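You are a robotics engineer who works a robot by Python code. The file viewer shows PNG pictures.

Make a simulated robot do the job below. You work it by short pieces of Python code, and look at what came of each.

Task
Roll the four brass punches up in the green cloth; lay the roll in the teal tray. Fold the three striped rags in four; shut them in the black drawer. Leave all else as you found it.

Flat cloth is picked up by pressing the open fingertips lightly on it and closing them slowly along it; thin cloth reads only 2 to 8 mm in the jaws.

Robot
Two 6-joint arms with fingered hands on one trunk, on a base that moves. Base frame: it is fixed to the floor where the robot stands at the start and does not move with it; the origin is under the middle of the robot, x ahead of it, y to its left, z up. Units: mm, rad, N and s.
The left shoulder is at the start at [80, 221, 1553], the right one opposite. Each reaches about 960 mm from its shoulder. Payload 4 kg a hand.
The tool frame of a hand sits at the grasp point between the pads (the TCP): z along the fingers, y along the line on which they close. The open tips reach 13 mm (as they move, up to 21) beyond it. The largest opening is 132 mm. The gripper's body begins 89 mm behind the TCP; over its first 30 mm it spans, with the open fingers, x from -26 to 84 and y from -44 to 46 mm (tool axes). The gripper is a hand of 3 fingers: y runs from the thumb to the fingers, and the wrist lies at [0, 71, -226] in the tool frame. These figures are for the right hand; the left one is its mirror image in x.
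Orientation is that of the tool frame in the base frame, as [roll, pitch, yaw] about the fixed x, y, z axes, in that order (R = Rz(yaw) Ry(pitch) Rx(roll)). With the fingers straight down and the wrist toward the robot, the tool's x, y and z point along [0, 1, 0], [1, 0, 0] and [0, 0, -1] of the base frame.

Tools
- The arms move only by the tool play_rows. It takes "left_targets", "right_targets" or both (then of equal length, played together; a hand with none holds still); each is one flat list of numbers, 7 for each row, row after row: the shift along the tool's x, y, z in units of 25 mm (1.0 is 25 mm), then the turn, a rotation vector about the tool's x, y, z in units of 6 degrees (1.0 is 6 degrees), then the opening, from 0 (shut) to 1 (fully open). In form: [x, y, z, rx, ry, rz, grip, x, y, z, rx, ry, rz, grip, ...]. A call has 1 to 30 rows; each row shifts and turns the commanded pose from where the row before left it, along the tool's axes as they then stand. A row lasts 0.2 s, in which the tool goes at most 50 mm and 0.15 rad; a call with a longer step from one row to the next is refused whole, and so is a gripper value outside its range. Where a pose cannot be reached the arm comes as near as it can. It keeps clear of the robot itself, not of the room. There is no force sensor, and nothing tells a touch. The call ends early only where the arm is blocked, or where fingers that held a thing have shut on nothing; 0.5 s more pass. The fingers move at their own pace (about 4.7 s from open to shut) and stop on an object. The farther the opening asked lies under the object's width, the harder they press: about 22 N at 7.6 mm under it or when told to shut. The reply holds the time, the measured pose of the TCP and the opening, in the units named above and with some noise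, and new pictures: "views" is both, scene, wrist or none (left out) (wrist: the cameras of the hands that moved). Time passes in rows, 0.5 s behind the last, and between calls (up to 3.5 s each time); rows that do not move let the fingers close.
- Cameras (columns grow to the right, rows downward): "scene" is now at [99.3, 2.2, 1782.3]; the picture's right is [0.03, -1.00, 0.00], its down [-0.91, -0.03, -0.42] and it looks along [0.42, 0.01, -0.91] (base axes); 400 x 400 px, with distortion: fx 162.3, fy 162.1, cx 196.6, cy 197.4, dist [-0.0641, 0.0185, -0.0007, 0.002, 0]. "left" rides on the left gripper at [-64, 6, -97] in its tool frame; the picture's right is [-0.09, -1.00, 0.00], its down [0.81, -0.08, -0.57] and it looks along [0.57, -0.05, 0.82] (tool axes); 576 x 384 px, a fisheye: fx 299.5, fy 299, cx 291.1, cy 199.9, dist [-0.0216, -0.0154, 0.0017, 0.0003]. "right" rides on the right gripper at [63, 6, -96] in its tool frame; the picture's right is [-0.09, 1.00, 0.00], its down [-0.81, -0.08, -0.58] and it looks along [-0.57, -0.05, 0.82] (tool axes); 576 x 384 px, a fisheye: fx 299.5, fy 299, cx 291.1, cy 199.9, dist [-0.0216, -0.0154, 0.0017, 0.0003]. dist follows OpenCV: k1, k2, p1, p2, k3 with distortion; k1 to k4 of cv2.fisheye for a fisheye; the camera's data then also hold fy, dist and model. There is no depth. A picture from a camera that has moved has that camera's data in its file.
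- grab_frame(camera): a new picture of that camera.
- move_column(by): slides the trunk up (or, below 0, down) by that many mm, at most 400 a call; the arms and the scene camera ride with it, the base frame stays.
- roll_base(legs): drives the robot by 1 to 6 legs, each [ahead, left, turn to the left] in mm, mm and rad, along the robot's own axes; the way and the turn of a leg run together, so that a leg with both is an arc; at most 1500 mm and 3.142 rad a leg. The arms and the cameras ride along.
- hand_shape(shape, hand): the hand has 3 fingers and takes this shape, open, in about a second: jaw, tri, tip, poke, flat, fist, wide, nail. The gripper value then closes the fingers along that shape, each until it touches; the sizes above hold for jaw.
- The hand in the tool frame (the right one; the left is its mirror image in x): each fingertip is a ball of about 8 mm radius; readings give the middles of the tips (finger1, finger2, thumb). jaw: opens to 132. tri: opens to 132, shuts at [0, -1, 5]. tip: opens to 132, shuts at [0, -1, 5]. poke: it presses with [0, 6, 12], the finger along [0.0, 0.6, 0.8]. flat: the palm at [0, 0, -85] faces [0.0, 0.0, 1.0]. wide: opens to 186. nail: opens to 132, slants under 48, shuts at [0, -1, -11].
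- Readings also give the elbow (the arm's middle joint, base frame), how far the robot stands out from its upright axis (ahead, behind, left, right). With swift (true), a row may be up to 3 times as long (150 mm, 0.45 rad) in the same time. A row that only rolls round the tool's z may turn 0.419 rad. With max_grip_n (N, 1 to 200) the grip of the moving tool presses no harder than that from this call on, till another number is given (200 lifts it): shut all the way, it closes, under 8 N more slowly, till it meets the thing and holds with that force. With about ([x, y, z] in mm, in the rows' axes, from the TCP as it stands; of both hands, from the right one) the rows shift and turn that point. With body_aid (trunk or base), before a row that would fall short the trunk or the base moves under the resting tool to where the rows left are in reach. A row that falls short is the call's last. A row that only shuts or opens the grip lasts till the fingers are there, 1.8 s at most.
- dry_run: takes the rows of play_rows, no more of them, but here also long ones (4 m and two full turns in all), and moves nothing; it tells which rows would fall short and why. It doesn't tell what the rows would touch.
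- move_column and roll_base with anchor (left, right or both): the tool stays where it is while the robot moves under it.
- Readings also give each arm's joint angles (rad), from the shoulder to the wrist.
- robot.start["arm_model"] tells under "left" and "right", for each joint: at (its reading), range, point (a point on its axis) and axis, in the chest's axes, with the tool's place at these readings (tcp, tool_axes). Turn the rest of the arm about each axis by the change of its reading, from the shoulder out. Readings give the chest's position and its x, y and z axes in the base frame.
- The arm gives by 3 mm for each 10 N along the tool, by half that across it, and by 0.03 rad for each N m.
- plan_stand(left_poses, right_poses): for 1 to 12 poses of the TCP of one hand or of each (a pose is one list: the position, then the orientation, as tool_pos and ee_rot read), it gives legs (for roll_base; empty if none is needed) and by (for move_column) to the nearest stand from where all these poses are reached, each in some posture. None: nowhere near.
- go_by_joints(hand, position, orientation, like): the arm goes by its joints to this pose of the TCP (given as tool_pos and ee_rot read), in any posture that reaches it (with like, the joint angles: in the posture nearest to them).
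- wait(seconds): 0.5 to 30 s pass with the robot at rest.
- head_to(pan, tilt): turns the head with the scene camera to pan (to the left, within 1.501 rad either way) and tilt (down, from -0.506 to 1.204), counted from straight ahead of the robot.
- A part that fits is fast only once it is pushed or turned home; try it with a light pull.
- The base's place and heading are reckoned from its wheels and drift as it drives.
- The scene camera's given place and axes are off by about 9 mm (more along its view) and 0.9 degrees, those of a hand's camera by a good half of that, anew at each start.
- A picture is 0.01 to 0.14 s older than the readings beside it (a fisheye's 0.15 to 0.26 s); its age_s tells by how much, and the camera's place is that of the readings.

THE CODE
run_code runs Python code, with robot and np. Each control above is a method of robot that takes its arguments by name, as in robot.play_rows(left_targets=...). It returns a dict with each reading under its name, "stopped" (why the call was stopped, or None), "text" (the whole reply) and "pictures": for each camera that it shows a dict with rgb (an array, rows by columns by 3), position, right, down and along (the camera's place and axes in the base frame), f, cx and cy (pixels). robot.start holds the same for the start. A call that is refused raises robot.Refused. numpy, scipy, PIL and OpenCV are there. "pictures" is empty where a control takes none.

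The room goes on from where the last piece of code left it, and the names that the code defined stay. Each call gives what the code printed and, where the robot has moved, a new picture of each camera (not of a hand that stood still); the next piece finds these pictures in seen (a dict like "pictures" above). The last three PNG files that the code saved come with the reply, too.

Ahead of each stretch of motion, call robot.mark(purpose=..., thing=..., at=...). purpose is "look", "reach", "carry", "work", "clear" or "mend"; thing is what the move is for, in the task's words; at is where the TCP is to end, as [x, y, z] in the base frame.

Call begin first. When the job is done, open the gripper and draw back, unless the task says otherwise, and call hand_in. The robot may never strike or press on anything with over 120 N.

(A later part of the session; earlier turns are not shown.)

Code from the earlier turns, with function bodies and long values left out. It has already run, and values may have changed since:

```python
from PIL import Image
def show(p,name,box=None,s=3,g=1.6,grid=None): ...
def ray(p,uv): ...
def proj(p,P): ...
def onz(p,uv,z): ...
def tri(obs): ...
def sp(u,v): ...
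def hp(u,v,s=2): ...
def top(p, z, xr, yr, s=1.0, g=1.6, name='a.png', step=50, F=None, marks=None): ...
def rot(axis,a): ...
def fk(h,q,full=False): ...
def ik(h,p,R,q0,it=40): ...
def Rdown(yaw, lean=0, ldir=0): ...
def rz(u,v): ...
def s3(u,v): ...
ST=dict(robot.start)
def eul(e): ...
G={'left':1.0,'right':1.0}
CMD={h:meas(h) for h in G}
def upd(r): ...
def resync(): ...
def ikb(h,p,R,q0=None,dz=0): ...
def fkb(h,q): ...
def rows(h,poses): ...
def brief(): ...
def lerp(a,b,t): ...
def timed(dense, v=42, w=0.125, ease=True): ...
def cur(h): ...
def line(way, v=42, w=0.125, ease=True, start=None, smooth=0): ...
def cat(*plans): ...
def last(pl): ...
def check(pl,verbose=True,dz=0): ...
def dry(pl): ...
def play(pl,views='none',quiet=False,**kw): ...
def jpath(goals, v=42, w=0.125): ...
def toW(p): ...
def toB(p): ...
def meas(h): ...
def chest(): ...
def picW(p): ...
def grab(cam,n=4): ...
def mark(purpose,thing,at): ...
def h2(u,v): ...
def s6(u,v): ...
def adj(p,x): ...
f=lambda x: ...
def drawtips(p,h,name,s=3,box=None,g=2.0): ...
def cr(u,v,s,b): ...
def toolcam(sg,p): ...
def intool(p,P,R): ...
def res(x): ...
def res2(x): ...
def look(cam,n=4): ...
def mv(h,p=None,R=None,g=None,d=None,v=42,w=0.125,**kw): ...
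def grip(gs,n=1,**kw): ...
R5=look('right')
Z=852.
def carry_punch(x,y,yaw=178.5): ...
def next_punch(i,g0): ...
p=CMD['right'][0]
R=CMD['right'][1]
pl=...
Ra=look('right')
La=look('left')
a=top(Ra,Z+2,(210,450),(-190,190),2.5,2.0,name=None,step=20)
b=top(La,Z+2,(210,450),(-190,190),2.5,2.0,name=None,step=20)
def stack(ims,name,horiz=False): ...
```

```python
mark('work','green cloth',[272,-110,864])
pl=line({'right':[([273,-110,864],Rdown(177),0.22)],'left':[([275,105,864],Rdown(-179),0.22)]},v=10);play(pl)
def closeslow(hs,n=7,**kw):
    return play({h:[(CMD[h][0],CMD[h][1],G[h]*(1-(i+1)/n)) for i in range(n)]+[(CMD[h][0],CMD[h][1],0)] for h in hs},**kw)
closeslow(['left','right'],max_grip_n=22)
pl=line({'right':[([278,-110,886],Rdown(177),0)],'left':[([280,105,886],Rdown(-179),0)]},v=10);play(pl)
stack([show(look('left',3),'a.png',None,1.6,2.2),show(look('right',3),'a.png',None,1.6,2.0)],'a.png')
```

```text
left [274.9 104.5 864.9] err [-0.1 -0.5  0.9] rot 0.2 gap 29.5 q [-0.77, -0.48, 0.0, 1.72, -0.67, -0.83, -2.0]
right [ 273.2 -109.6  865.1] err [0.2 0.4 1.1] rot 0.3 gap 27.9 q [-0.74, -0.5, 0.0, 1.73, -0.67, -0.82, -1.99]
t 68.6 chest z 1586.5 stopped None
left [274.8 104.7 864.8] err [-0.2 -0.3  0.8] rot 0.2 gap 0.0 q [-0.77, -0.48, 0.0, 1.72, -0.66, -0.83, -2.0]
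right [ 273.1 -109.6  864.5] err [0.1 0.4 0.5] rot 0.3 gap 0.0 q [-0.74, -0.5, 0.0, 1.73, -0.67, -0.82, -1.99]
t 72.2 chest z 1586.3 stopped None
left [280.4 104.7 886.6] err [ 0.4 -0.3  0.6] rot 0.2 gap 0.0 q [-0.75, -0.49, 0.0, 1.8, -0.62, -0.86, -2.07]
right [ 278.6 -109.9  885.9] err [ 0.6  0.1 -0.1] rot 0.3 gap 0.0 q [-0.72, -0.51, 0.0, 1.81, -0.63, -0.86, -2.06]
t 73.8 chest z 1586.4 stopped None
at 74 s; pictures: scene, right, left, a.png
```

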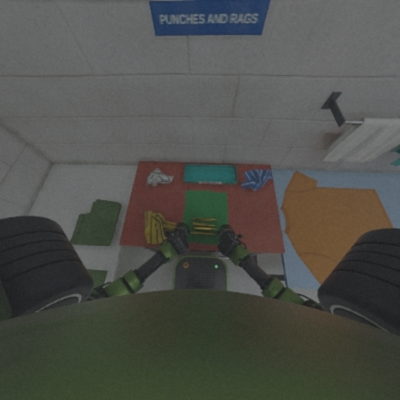

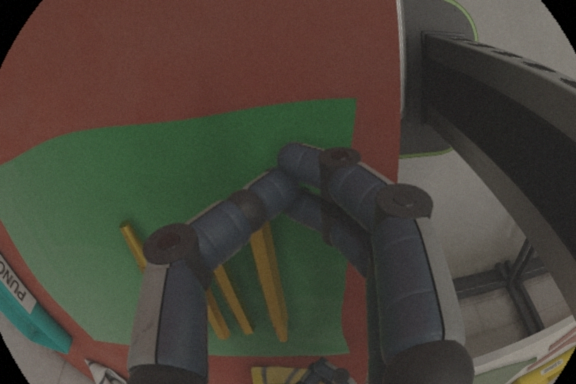

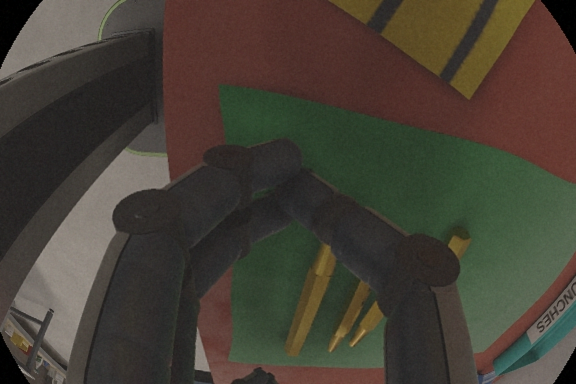

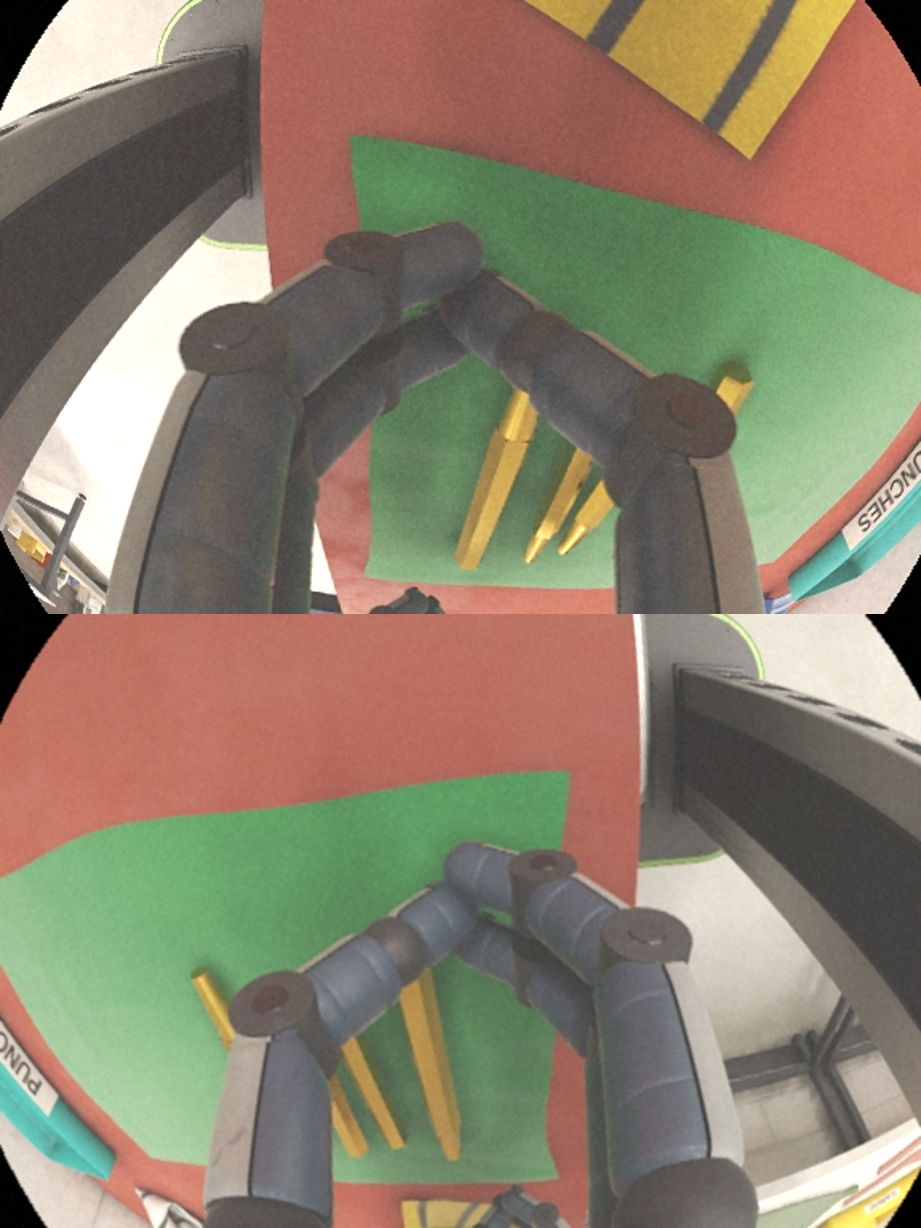

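```python
Rb=look('right',6);Lb=look('left',6)
ims=[top(p,Z+1,(220,340),yr,4,2.0,name=None,step=20) for p,yr in ((La,(40,170)),(Ra,(-170,-40)),(Lb,(40,170)),(Rb,(-170,-40)))]
stack(ims[:2],'a.png',True);stack(ims[2:],'b.png',True);stack([Image.open('a.png').copy(),Image.open('b.png').copy()],'c.png')
import os;os.remove('a.png');os.remove('b.png')
print(ST['left_fingertips'],ST['right_fingertips'])
```

```text
[[-12.4, 4.0, 5.5], [12.1, 4.7, 4.5], [0.0, -4.3, 3.6]] [[12.4, 3.5, 4.7], [-12.0, 4.2, 4.7], [-0.6, -5.3, 3.3]]
at 74 s; pictures: c.png
```

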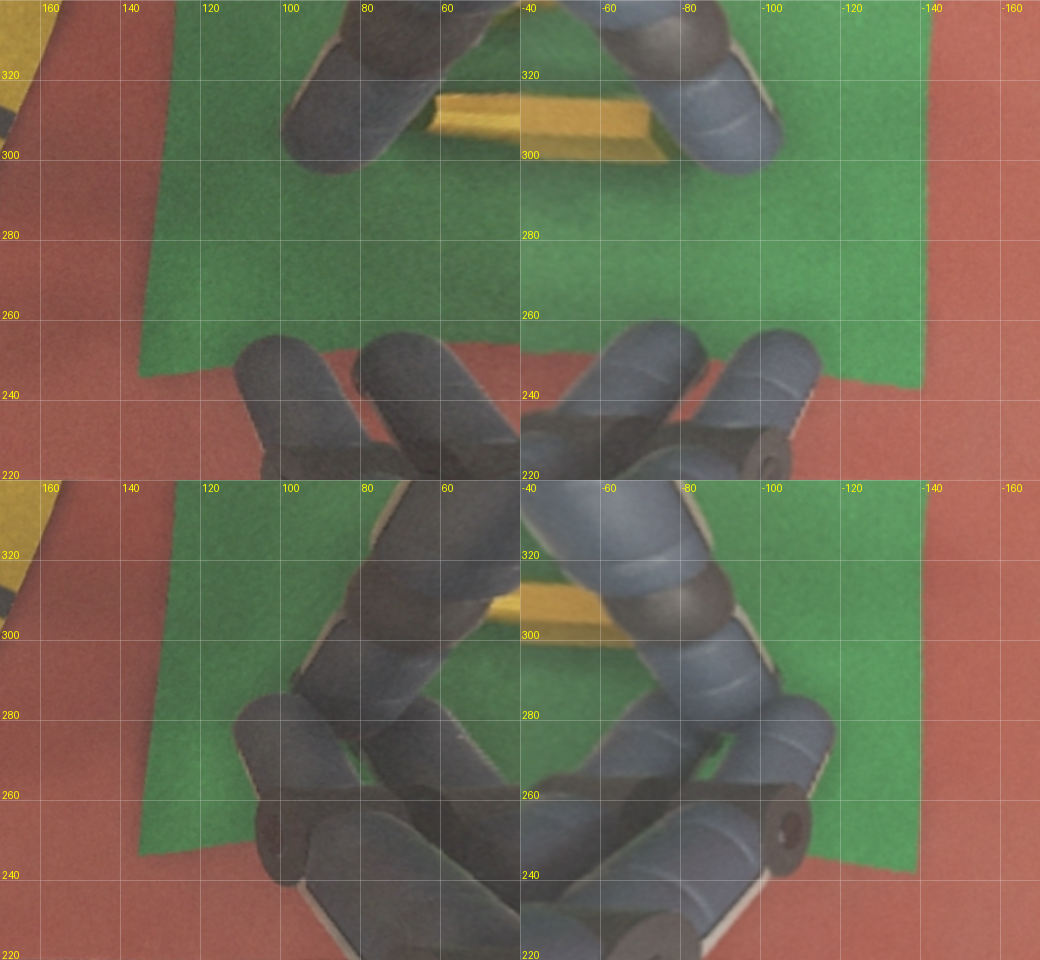

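```python
mark('mend','green cloth',[287,-110,862])
pl=line({'right':[([287,-110,880],Rdown(177,-1),0.36)],'left':[([289,105,880],Rdown(-179,-1),0.36)]},v=1.2);pl={h:[(p,R,0.36) for p,R,g in P] for h,P in pl.items()}
pl=cat(pl,line({'right':[([287,-110,862],Rdown(177,-1),0.36)],'left':[([289,105,862],Rdown(-179,-1),0.36)]},v=7,start=last(pl)))
play(pl);print(ST['left_fingertips'],ST['right_fingertips'])
play({h:[(CMD[h][0],CMD[h][1],g) for g in np.linspace(0.36,0.12,9)[1:]] for h in G});print(ST['left_fingertips'],ST['right_fingertips'])
def both(n=3,s=1.6,box=None,name='a.png'):
    global PL_,PR_
    PL_=look('left',n);PR_=look('right',n)
    stack([show(PL_,name,box,s,2.3),show(PR_,name,box,s,2.0)],name)
both(4,3,(120,60,460,280))
```

```text
left [288.9 104.1 864.7] err [-0.1 -0.9  2.7] rot 0.4 gap 48.1 q [-0.7, -0.45, 0.0, 1.71, -0.61, -0.81, -2.09]
right [ 287.8 -109.7  864.8] err [0.8 0.3 2.8] rot 0.2 gap 47.2 q [-0.67, -0.46, 0.0, 1.72, -0.61, -0.8, -2.09]
t 77.9 chest z 1586.6 stopped None
[[-11.8, 32.7, 5.0], [12.1, 32.4, 6.0], [-0.1, -32.6, 3.6]] [[12.4, 32.2, 5.3], [-11.4, 31.0, 4.3], [-0.2, -32.7, 3.8]]
left [289.1 104.2 863.8] err [ 0.1 -0.8  1.8] rot 0.2 gap 13.0 q [-0.7, -0.45, 0.0, 1.7, -0.61, -0.81, -2.09]
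right [ 287.6 -110.2  863.8] err [ 0.6 -0.2  1.8] rot 0.3 gap 14.2 q [-0.66, -0.46, 0.0, 1.72, -0.61, -0.8, -2.1]
t 82.1 chest z 1586.5 stopped None
[[-12.8, 13.4, 3.8], [11.9, 13.3, 3.9], [0.1, -10.7, 3.0]] [[11.7, 13.4, 4.1], [-11.9, 13.6, 3.1], [-0.4, -12.5, 3.5]]
at 82 s; pictures: scene, right, left, a.png
```

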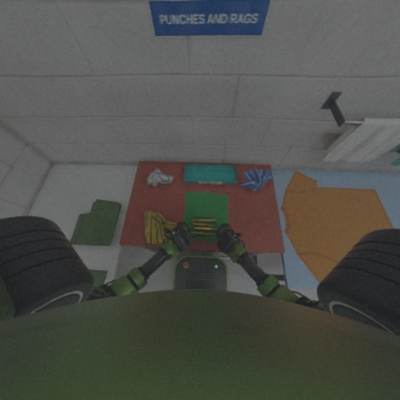

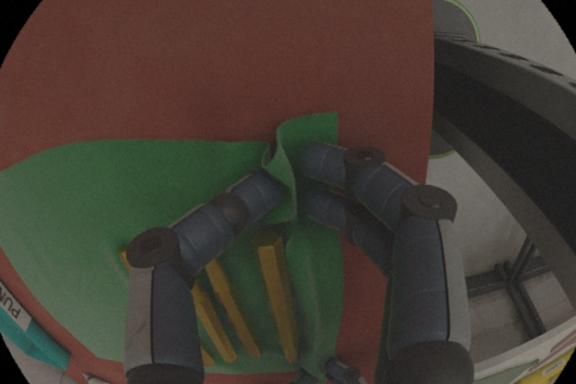

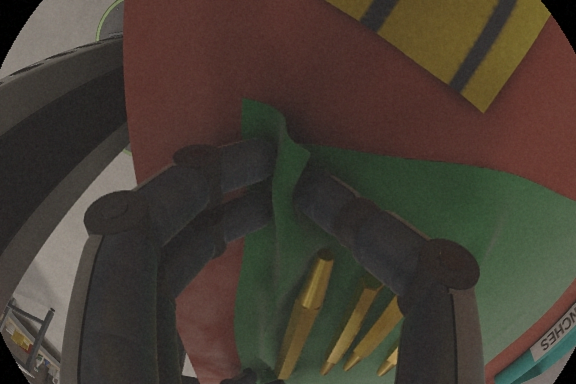

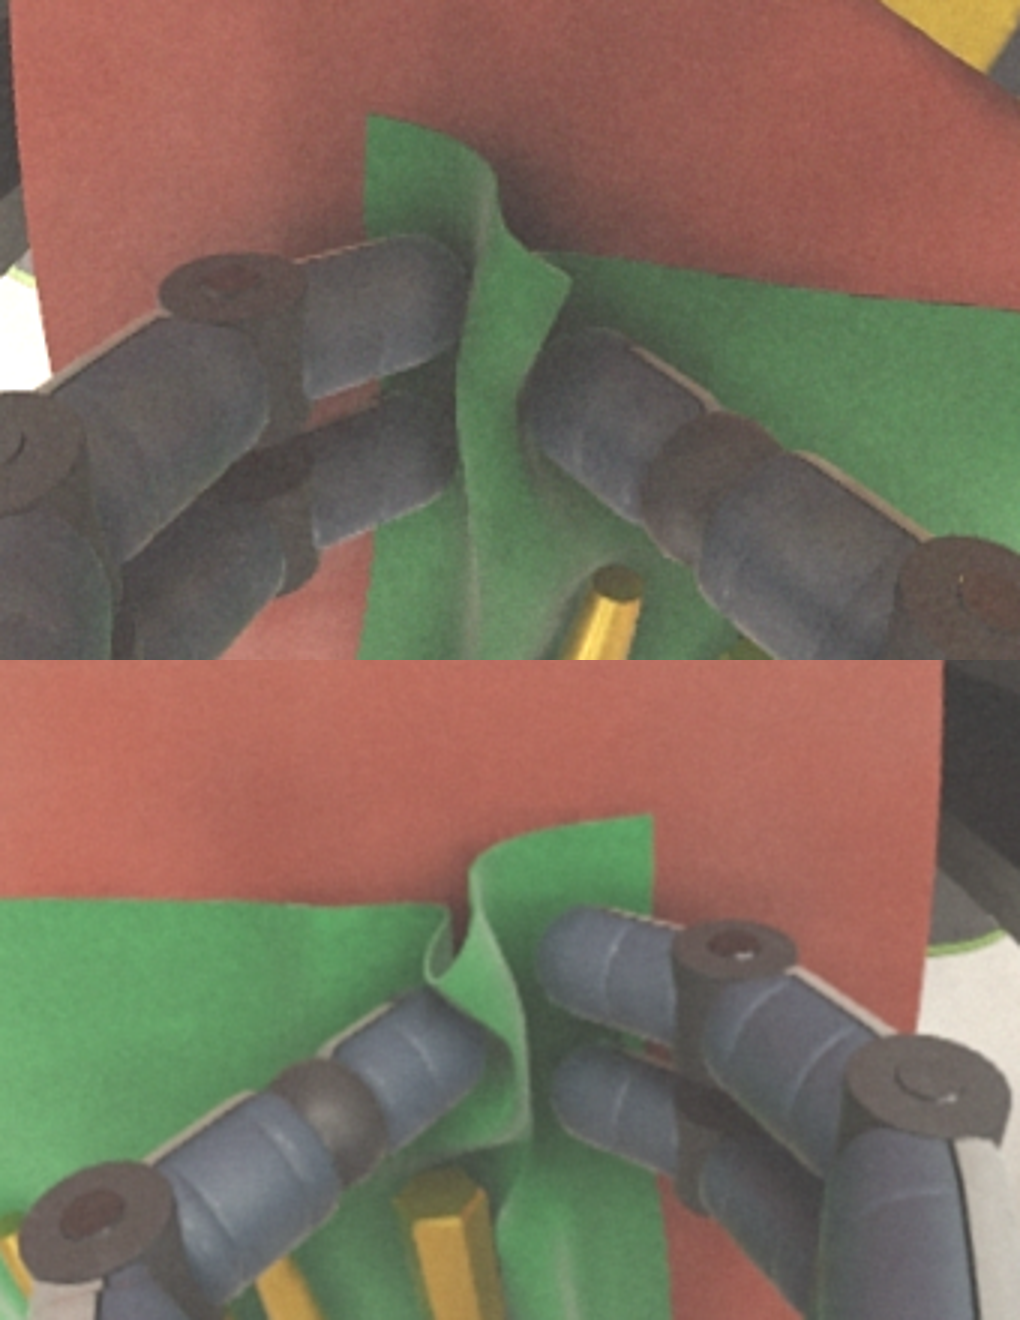

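```python
mark('work','green cloth',[300,-110,900])
closeslow(['left','right'],3)
pl=line({'right':[([296,-112,897],Rdown(177,-3),0)],'left':[([298,107,897],Rdown(-179,-3),0)]},v=10);play(pl)
both(3,2)
```

```text
left [289.1 104.2 862.5] err [ 0.1 -0.8  0.5] rot 0.2 gap 6.3 q [-0.7, -0.44, 0.0, 1.7, -0.61, -0.8, -2.09]
right [ 287.5 -110.4  862.6] err [ 0.5 -0.4  0.6] rot 0.3 gap 6.9 q [-0.67, -0.46, 0.0, 1.71, -0.61, -0.8, -2.09]
t 83.2 chest z 1586.4 stopped None
left [298.4 106.1 896.8] err [ 0.4 -0.9 -0.2] rot 0.1 gap 6.1 q [-0.65, -0.45, 0.0, 1.82, -0.5, -0.9, -2.26]
right [ 297.  -111.9  896.2] err [ 1.   0.1 -0.8] rot 0.3 gap 6.5 q [-0.61, -0.47, 0.0, 1.83, -0.5, -0.88, -2.26]
t 85.1 chest z 1586.4 stopped None
at 87 s; pictures: scene, right, left, a.png
```

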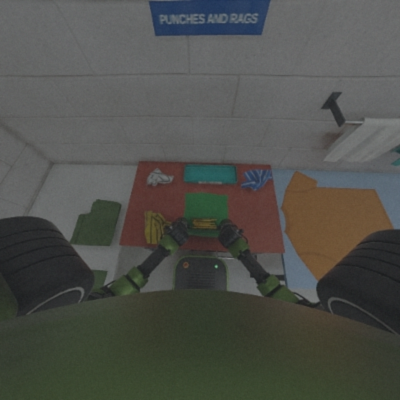

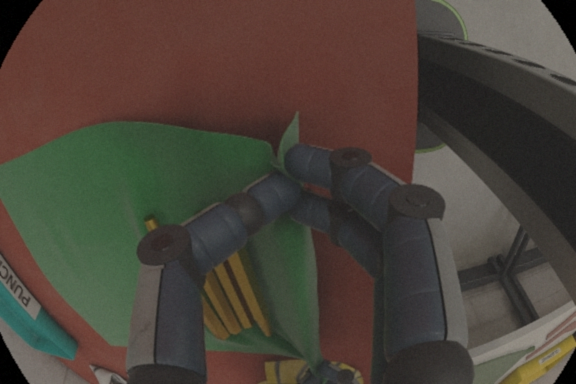

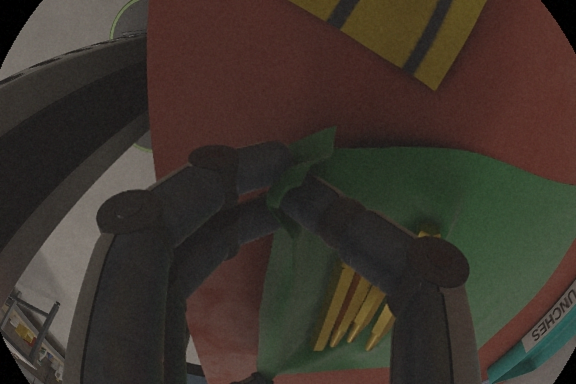

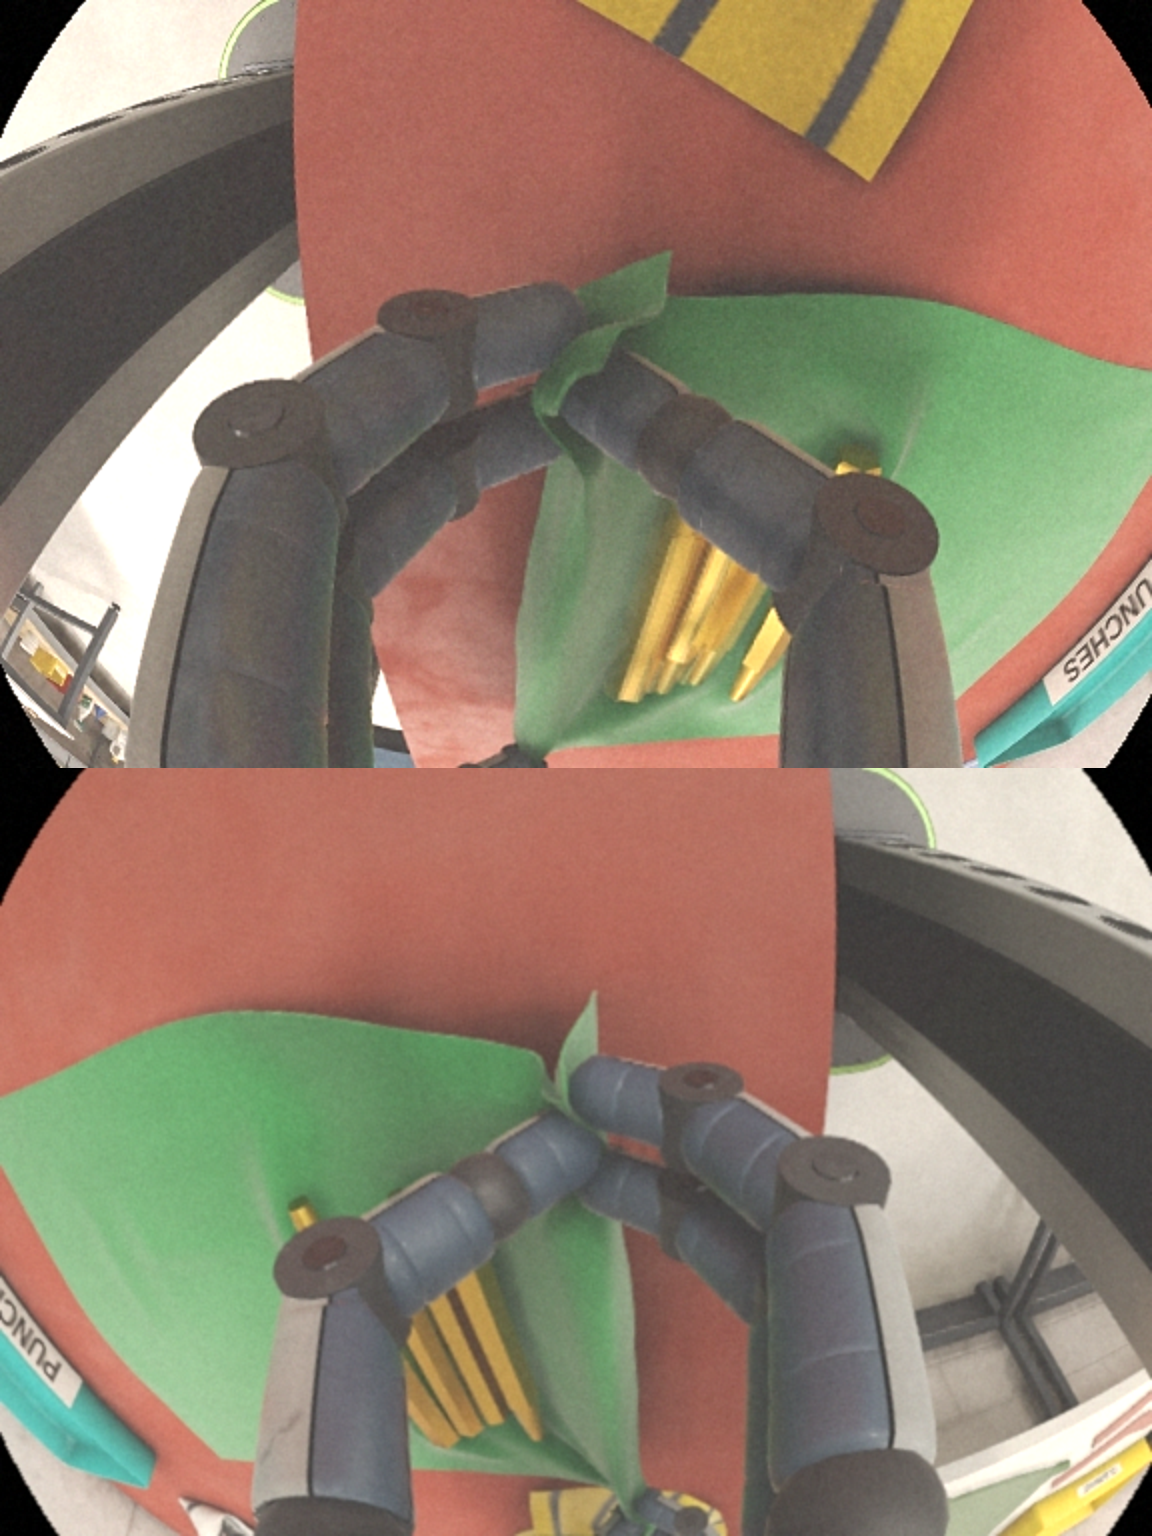

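```python
mark('work','green cloth',[420,-112,895])
pl=line({'right':[([335,-113,910],Rdown(176,-6),0),([380,-114,908],Rdown(175,-10),0),([420,-114,897],Rdown(175,-14),0)],
 'left':[([337,107,910],Rdown(-178,-6),0),([382,106,908],Rdown(-177,-10),0),([422,106,897],Rdown(-177,-14),0)]},v=12,smooth=6)
if check(pl): play(pl)
both(3,2)
```

```text
check right 12 rows margin 0.34 jump 0.06 bad [] qend [-0.32, -0.07, 0.0, 1.53, -0.22, -1.05, -2.67]
check left 12 rows margin 0.33 jump 0.06 bad [] qend [-0.35, -0.06, 0.0, 1.51, -0.21, -1.05, -2.67]
left [421.7 105.5 897.9] err [-0.3 -0.5  0.9] rot 0.3 gap 6.1 q [-0.36, -0.07, 0.0, 1.53, -0.21, -1.05, -2.67]
right [ 421.4 -113.9  896.7] err [ 1.4  0.1 -0.3] rot 0.2 gap 5.8 q [-0.32, -0.08, 0.0, 1.54, -0.22, -1.05, -2.67]
t 90.5 chest z 1586.4 stopped None
at 93 s; pictures: scene, right, left, a.png
```

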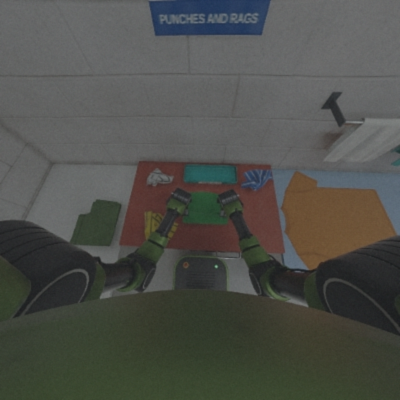

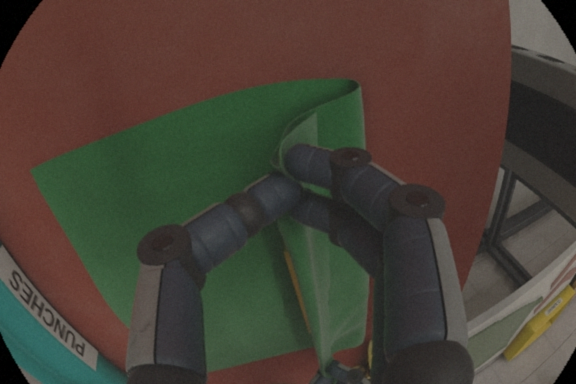

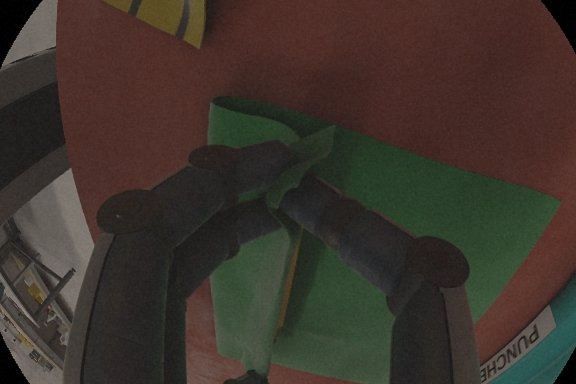

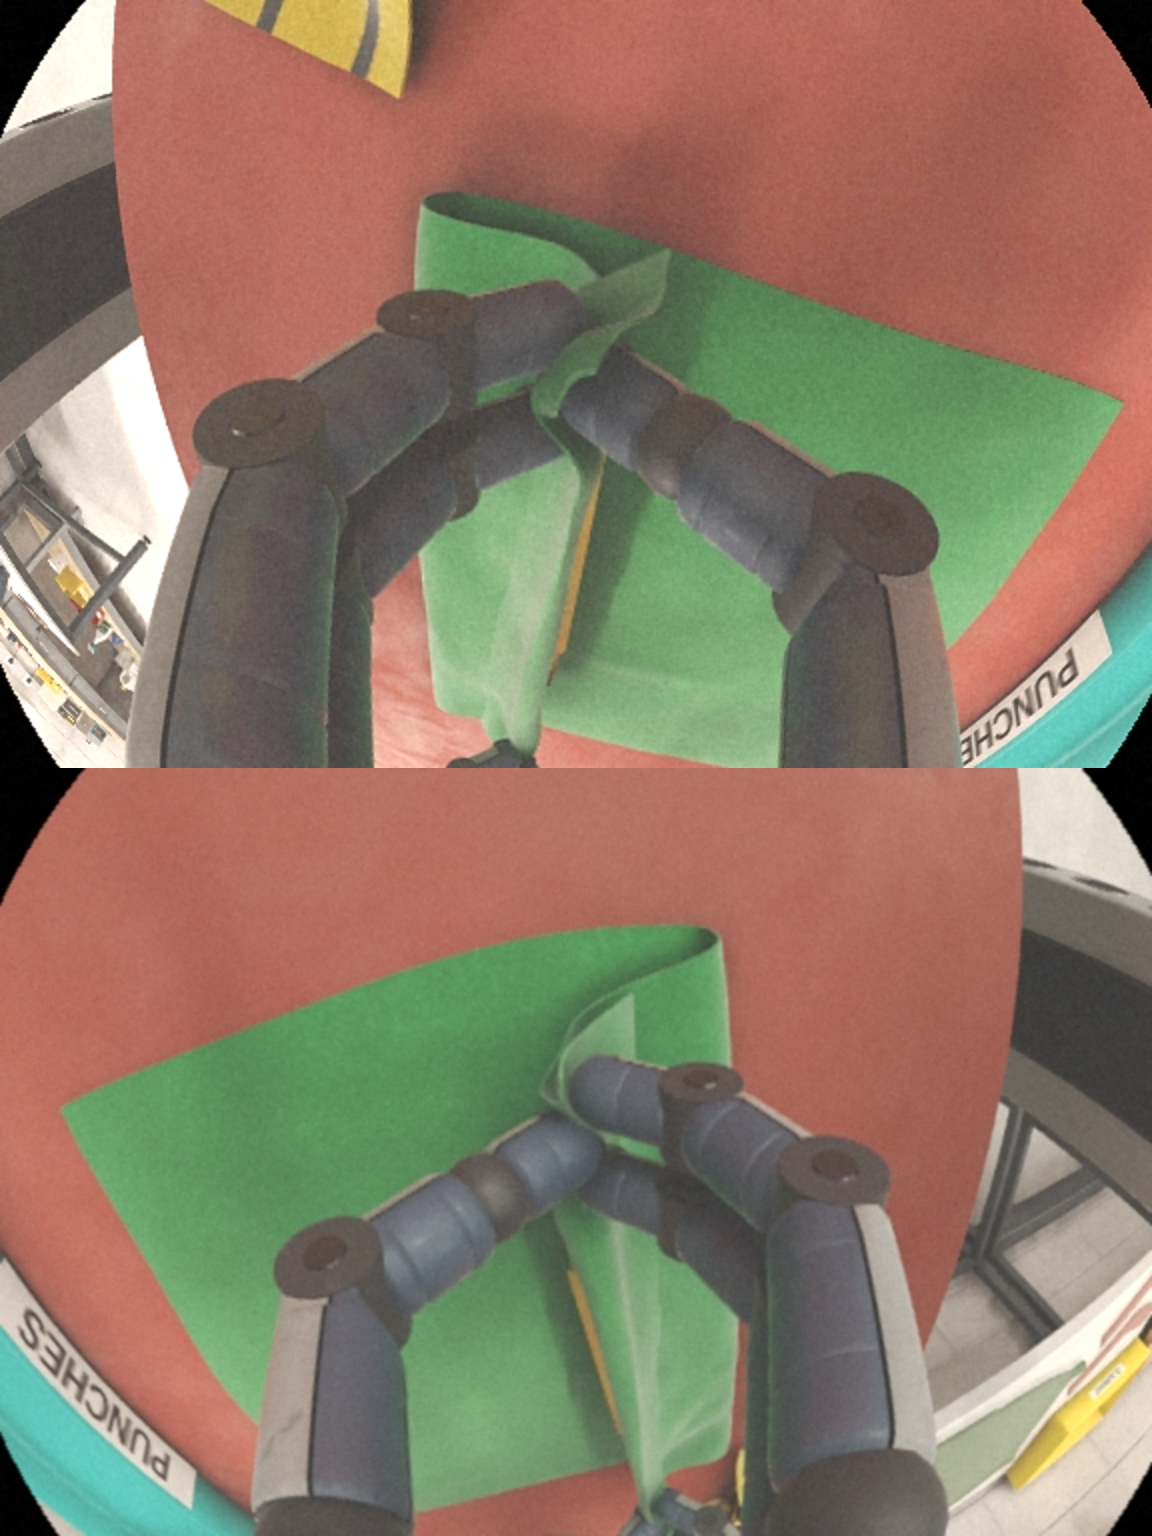

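```python
def tops(xr,yr,z,s=2.5,step=20,name='a.png',horiz=False):
    stack([top(PL_,z,xr,yr,s,2.3,name=None,step=step),top(PR_,z,xr,yr,s,2.0,name=None,step=step)],name,horiz)
tops((320,600),(-190,190),Z+6)
```

```text
at 93 s; pictures: a.png
```

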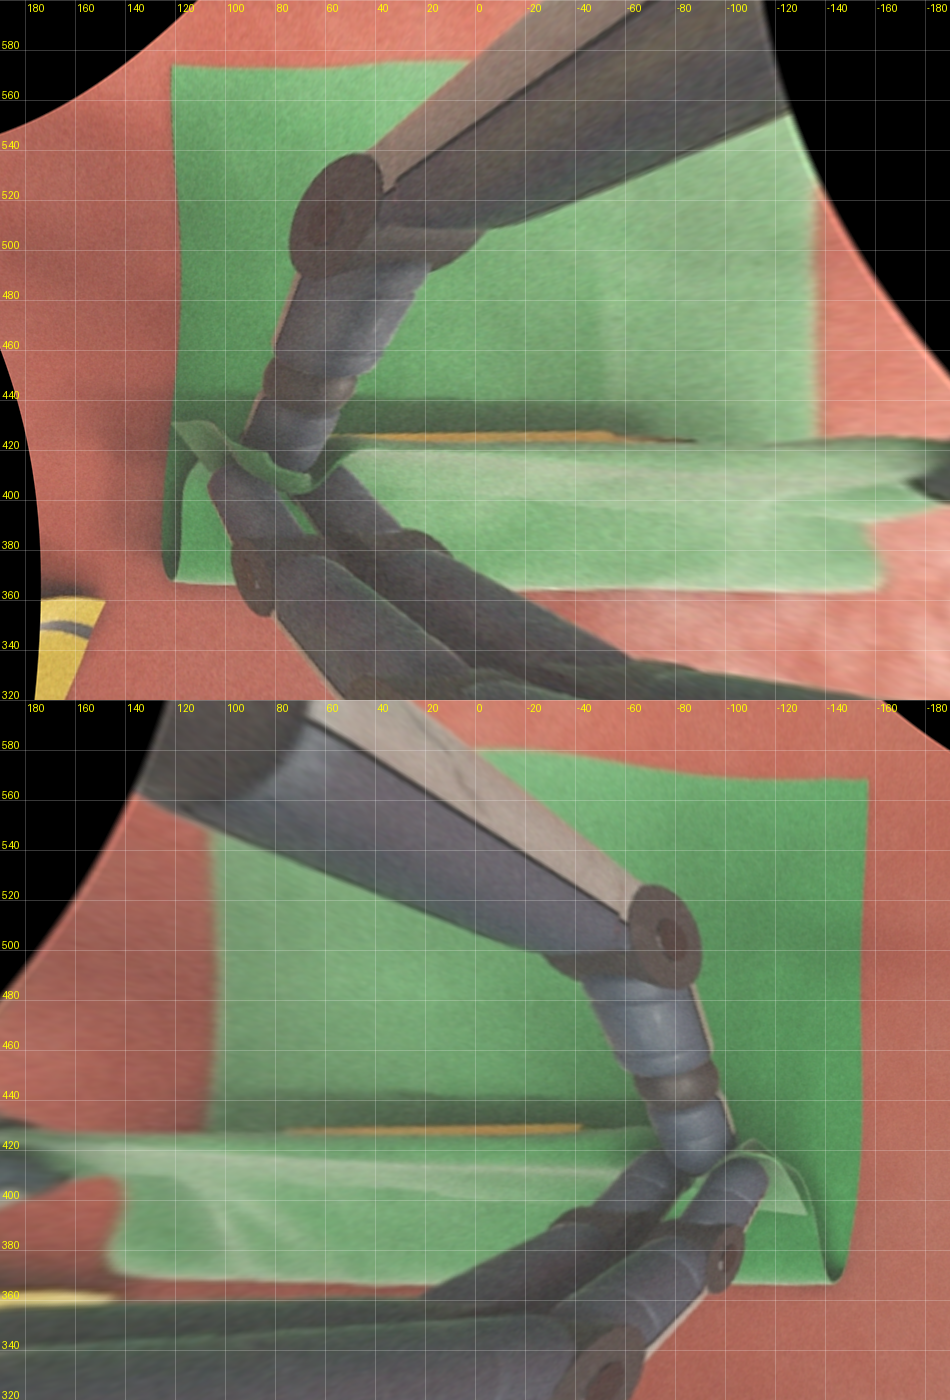

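```python
mark('work','green cloth',[462,-114,872])
pl=line({'right':[([442,-114,882],Rdown(173,-22),0),([462,-114,872],Rdown(172,-30),0)],
 'left':[([443,106,882],Rdown(-175,-22),0),([463,106,872],Rdown(-174,-30),0)]},v=10,smooth=6)
if check(pl): play(pl)
both(3,1.6,name='b.png');tops((340,600),(-190,190),Z+8)
a=adj(R5,np.zeros(6));
```

```text
check right 6 rows margin 0.28 jump 0.12 bad [] qend [-0.26, 0.25, 0.0, 1.04, -0.14, -1.15, -2.72]
check left 6 rows margin 0.27 jump 0.12 bad [] qend [-0.28, 0.27, 0.0, 1.02, -0.12, -1.14, -2.73]
left [462.5 105.7 872.7] err [-0.5 -0.3  0.7] rot 0.3 gap 6.1 q [-0.28, 0.25, 0.0, 1.05, -0.12, -1.15, -2.73]
right [ 463.2 -113.5  871.5] err [ 1.2  0.5 -0.5] rot 0.1 gap 5.8 q [-0.26, 0.24, 0.0, 1.06, -0.14, -1.16, -2.72]
t 95.3 chest z 1586.4 stopped None
at 97 s; pictures: scene, right, left, b.png, a.png
```

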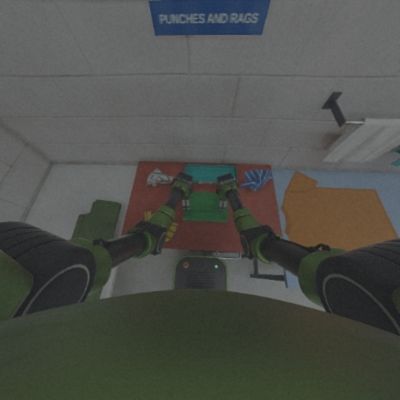

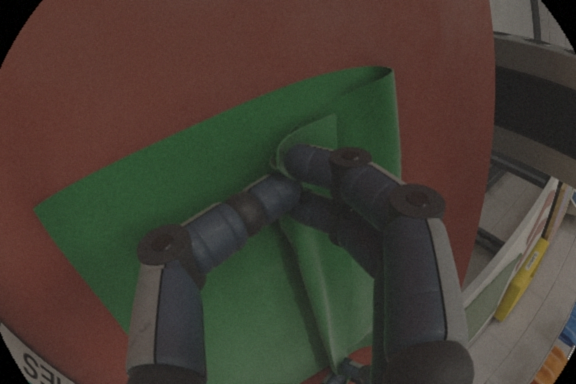

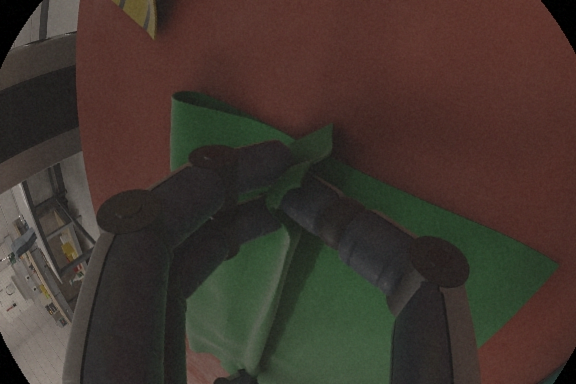

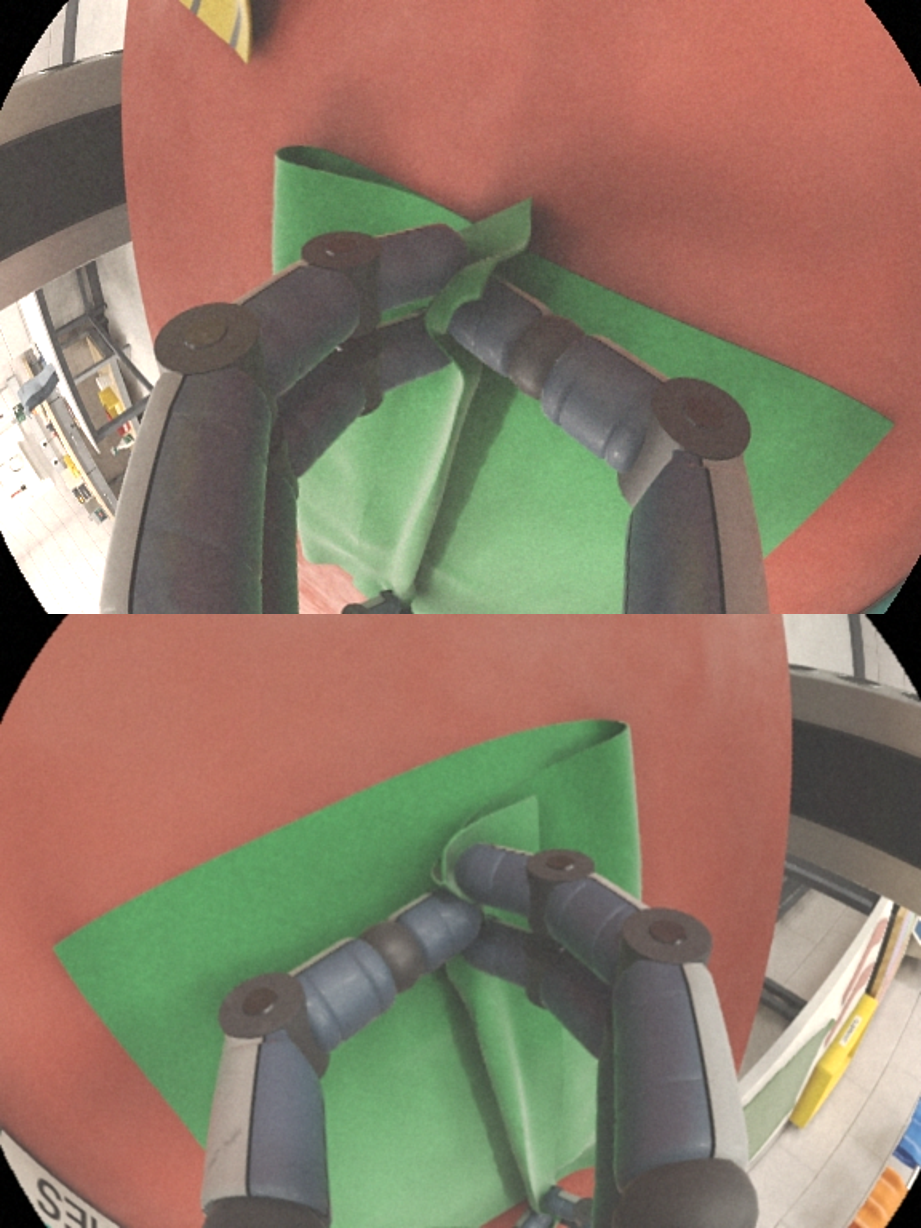

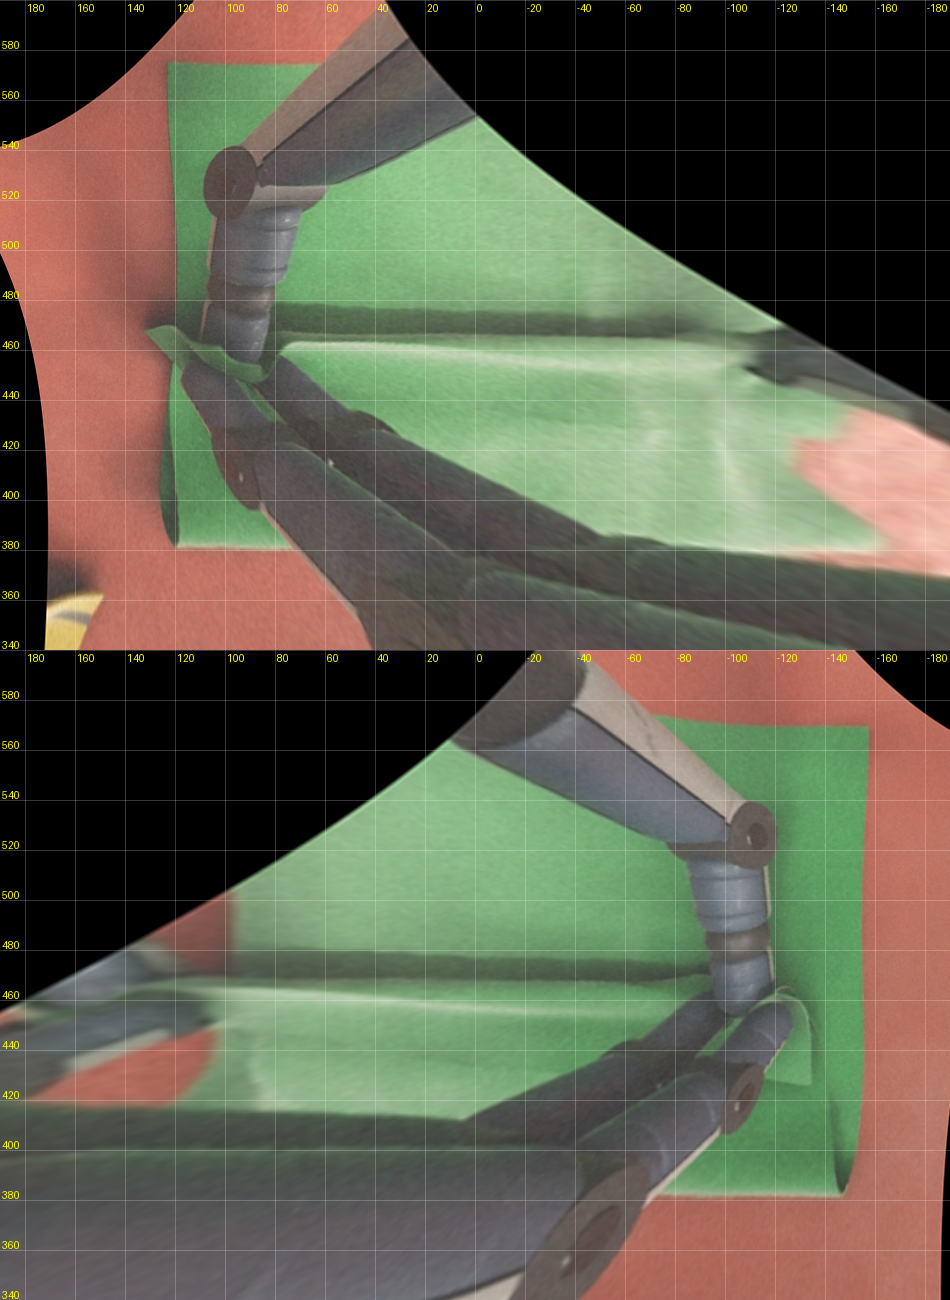

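```python
mark('clear','green cloth',[470,-114,900])
pl={h:[(CMD[h][0]+[0,0,dz],CMD[h][1],0.18) for dz in (1,2,3,4,5)] for h in G}
pl=cat(pl,line({h:[(CMD[h][0]+[14,0,32],CMD[h][1],0.3)] for h in G},v=12,start=last(pl)));play(pl,quiet=True)
mark('reach','green cloth with the punches',[412,-8,895])
pl=line({'right':[([412,-8,900],Rdown(178,0),0.62)],'left':[([440,175,905],Rdown(-178,0),0.9)]},v=20,w=0.08)
pl={h:[(p,R,P[-1][2]) for p,R,g in P] for h,P in pl.items()}
if check(pl): play(pl)
both(3,1.6,name='b.png');tops((340,600),(-190,190),Z+8)
```

```text
check right 8 rows margin 0.28 jump 0.11 bad [] qend [-0.68, -0.1, 0.0, 1.53, -0.55, -0.95, -2.21]
check left 8 rows margin 0.16 jump 0.11 bad [] qend [-0.18, -0.21, 0.0, 1.65, -0.19, -0.77, -2.84]
left [440.3 174.9 905.9] err [ 0.3 -0.1  0.9] rot 0.2 gap 118.0 q [-0.18, -0.21, 0.0, 1.66, -0.2, -0.77, -2.84]
right [411.4  -7.7 900.6] err [-0.6  0.3  0.6] rot 0.3 gap 81.0 q [-0.69, -0.1, 0.0, 1.54, -0.55, -0.95, -2.21]
t 101.5 chest z 1586.4 stopped None
at 101 s; pictures: scene, right, left, b.png, a.png
```

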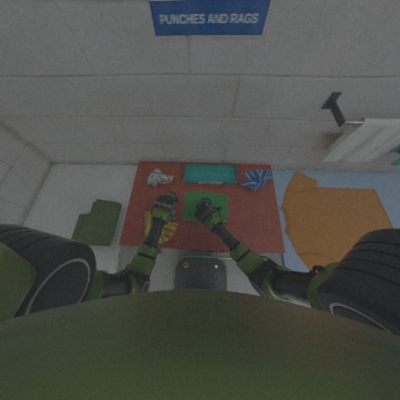

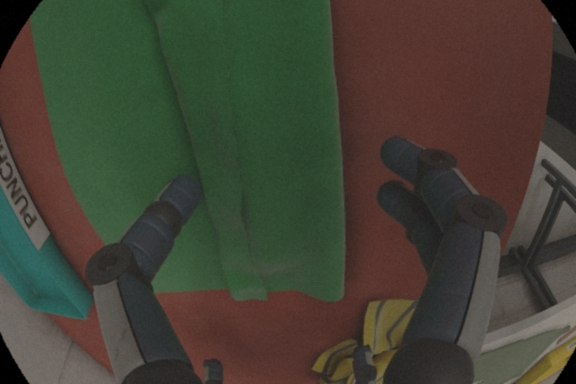

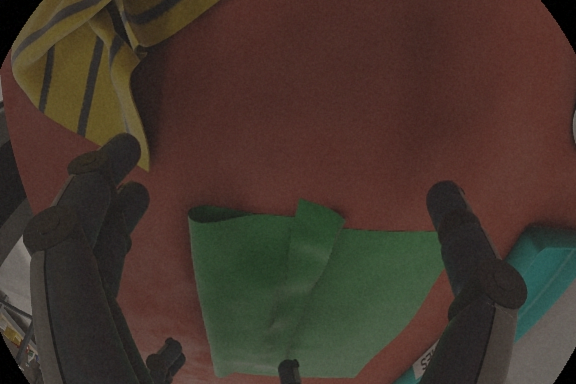

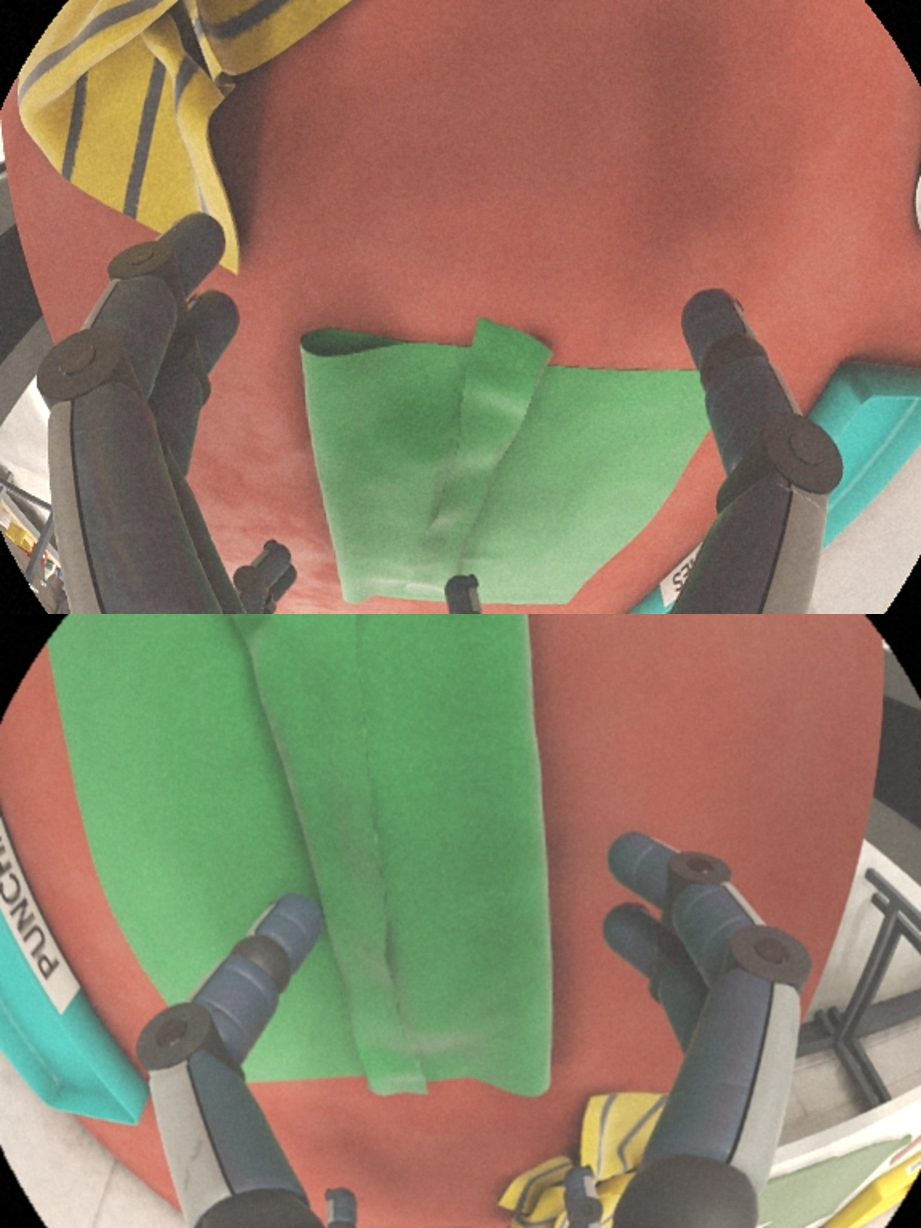

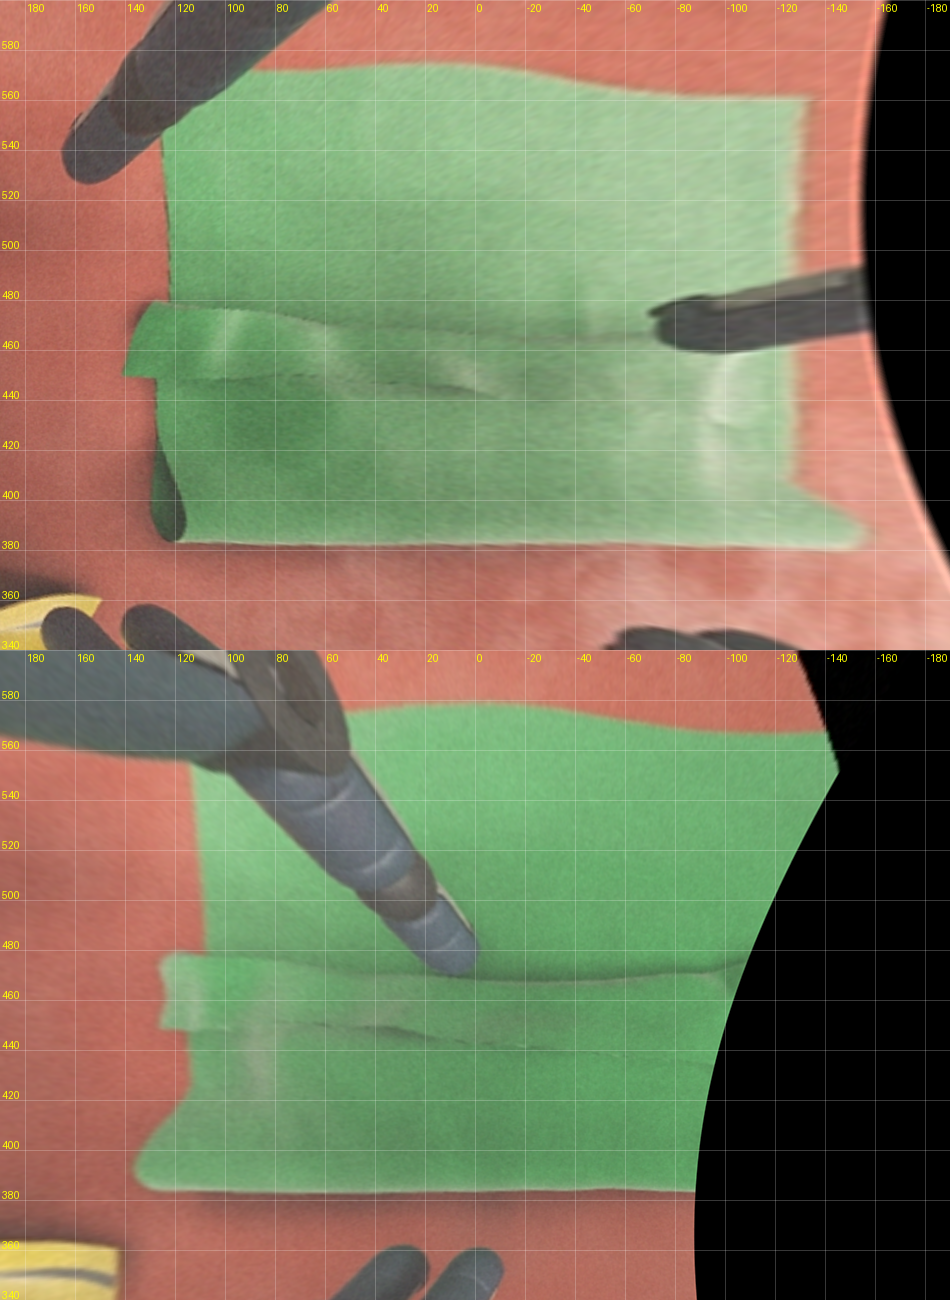

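```python
mark('work','green cloth with the punches',[416,-8,864])
pl=line({'right':[([416,-8,864],Rdown(179,1),0.53)]},v=8);pl={h:[(p,R,0.53) for p,R,g in P] for h,P in pl.items()};play(pl);print(ST['right_fingertips'])
play({'right':[(CMD['right'][0],CMD['right'][1],g) for g in np.linspace(0.53,0.17,11)[1:]]});print(ST['right_fingertips'])
both(3,2)
```

```text
left [439.9 174.8 905.7] err [-0.1 -0.2  0.7] rot 0.2 gap 118.0 q [-0.18, -0.21, 0.0, 1.66, -0.2, -0.77, -2.84]
right [415.9  -7.8 865.1] err [-0.1  0.2  1.1] rot 0.2 gap 69.8 q [-0.68, -0.07, 0.0, 1.4, -0.6, -0.83, -2.15]
t 103.2 chest z 1586.5 stopped None
[[12.3, 42.6, 5.3], [-12.6, 43.1, 4.4], [0.0, -44.2, 4.4]]
left [439.8 175.1 906. ] err [-0.2  0.1  1. ] rot 0.2 gap 118.0 q [-0.18, -0.21, 0.0, 1.66, -0.2, -0.77, -2.84]
right [416.2  -8.  865.6] err [ 0.2 -0.   1.6] rot 0.2 gap 57.6 q [-0.68, -0.07, 0.0, 1.4, -0.6, -0.84, -2.15]
t 105.7 chest z 1586.4 stopped None
[[11.8, 36.5, 5.2], [-12.8, 38.4, 5.4], [-0.3, -37.3, 3.6]]
at 106 s; pictures: scene, right, a.png
```

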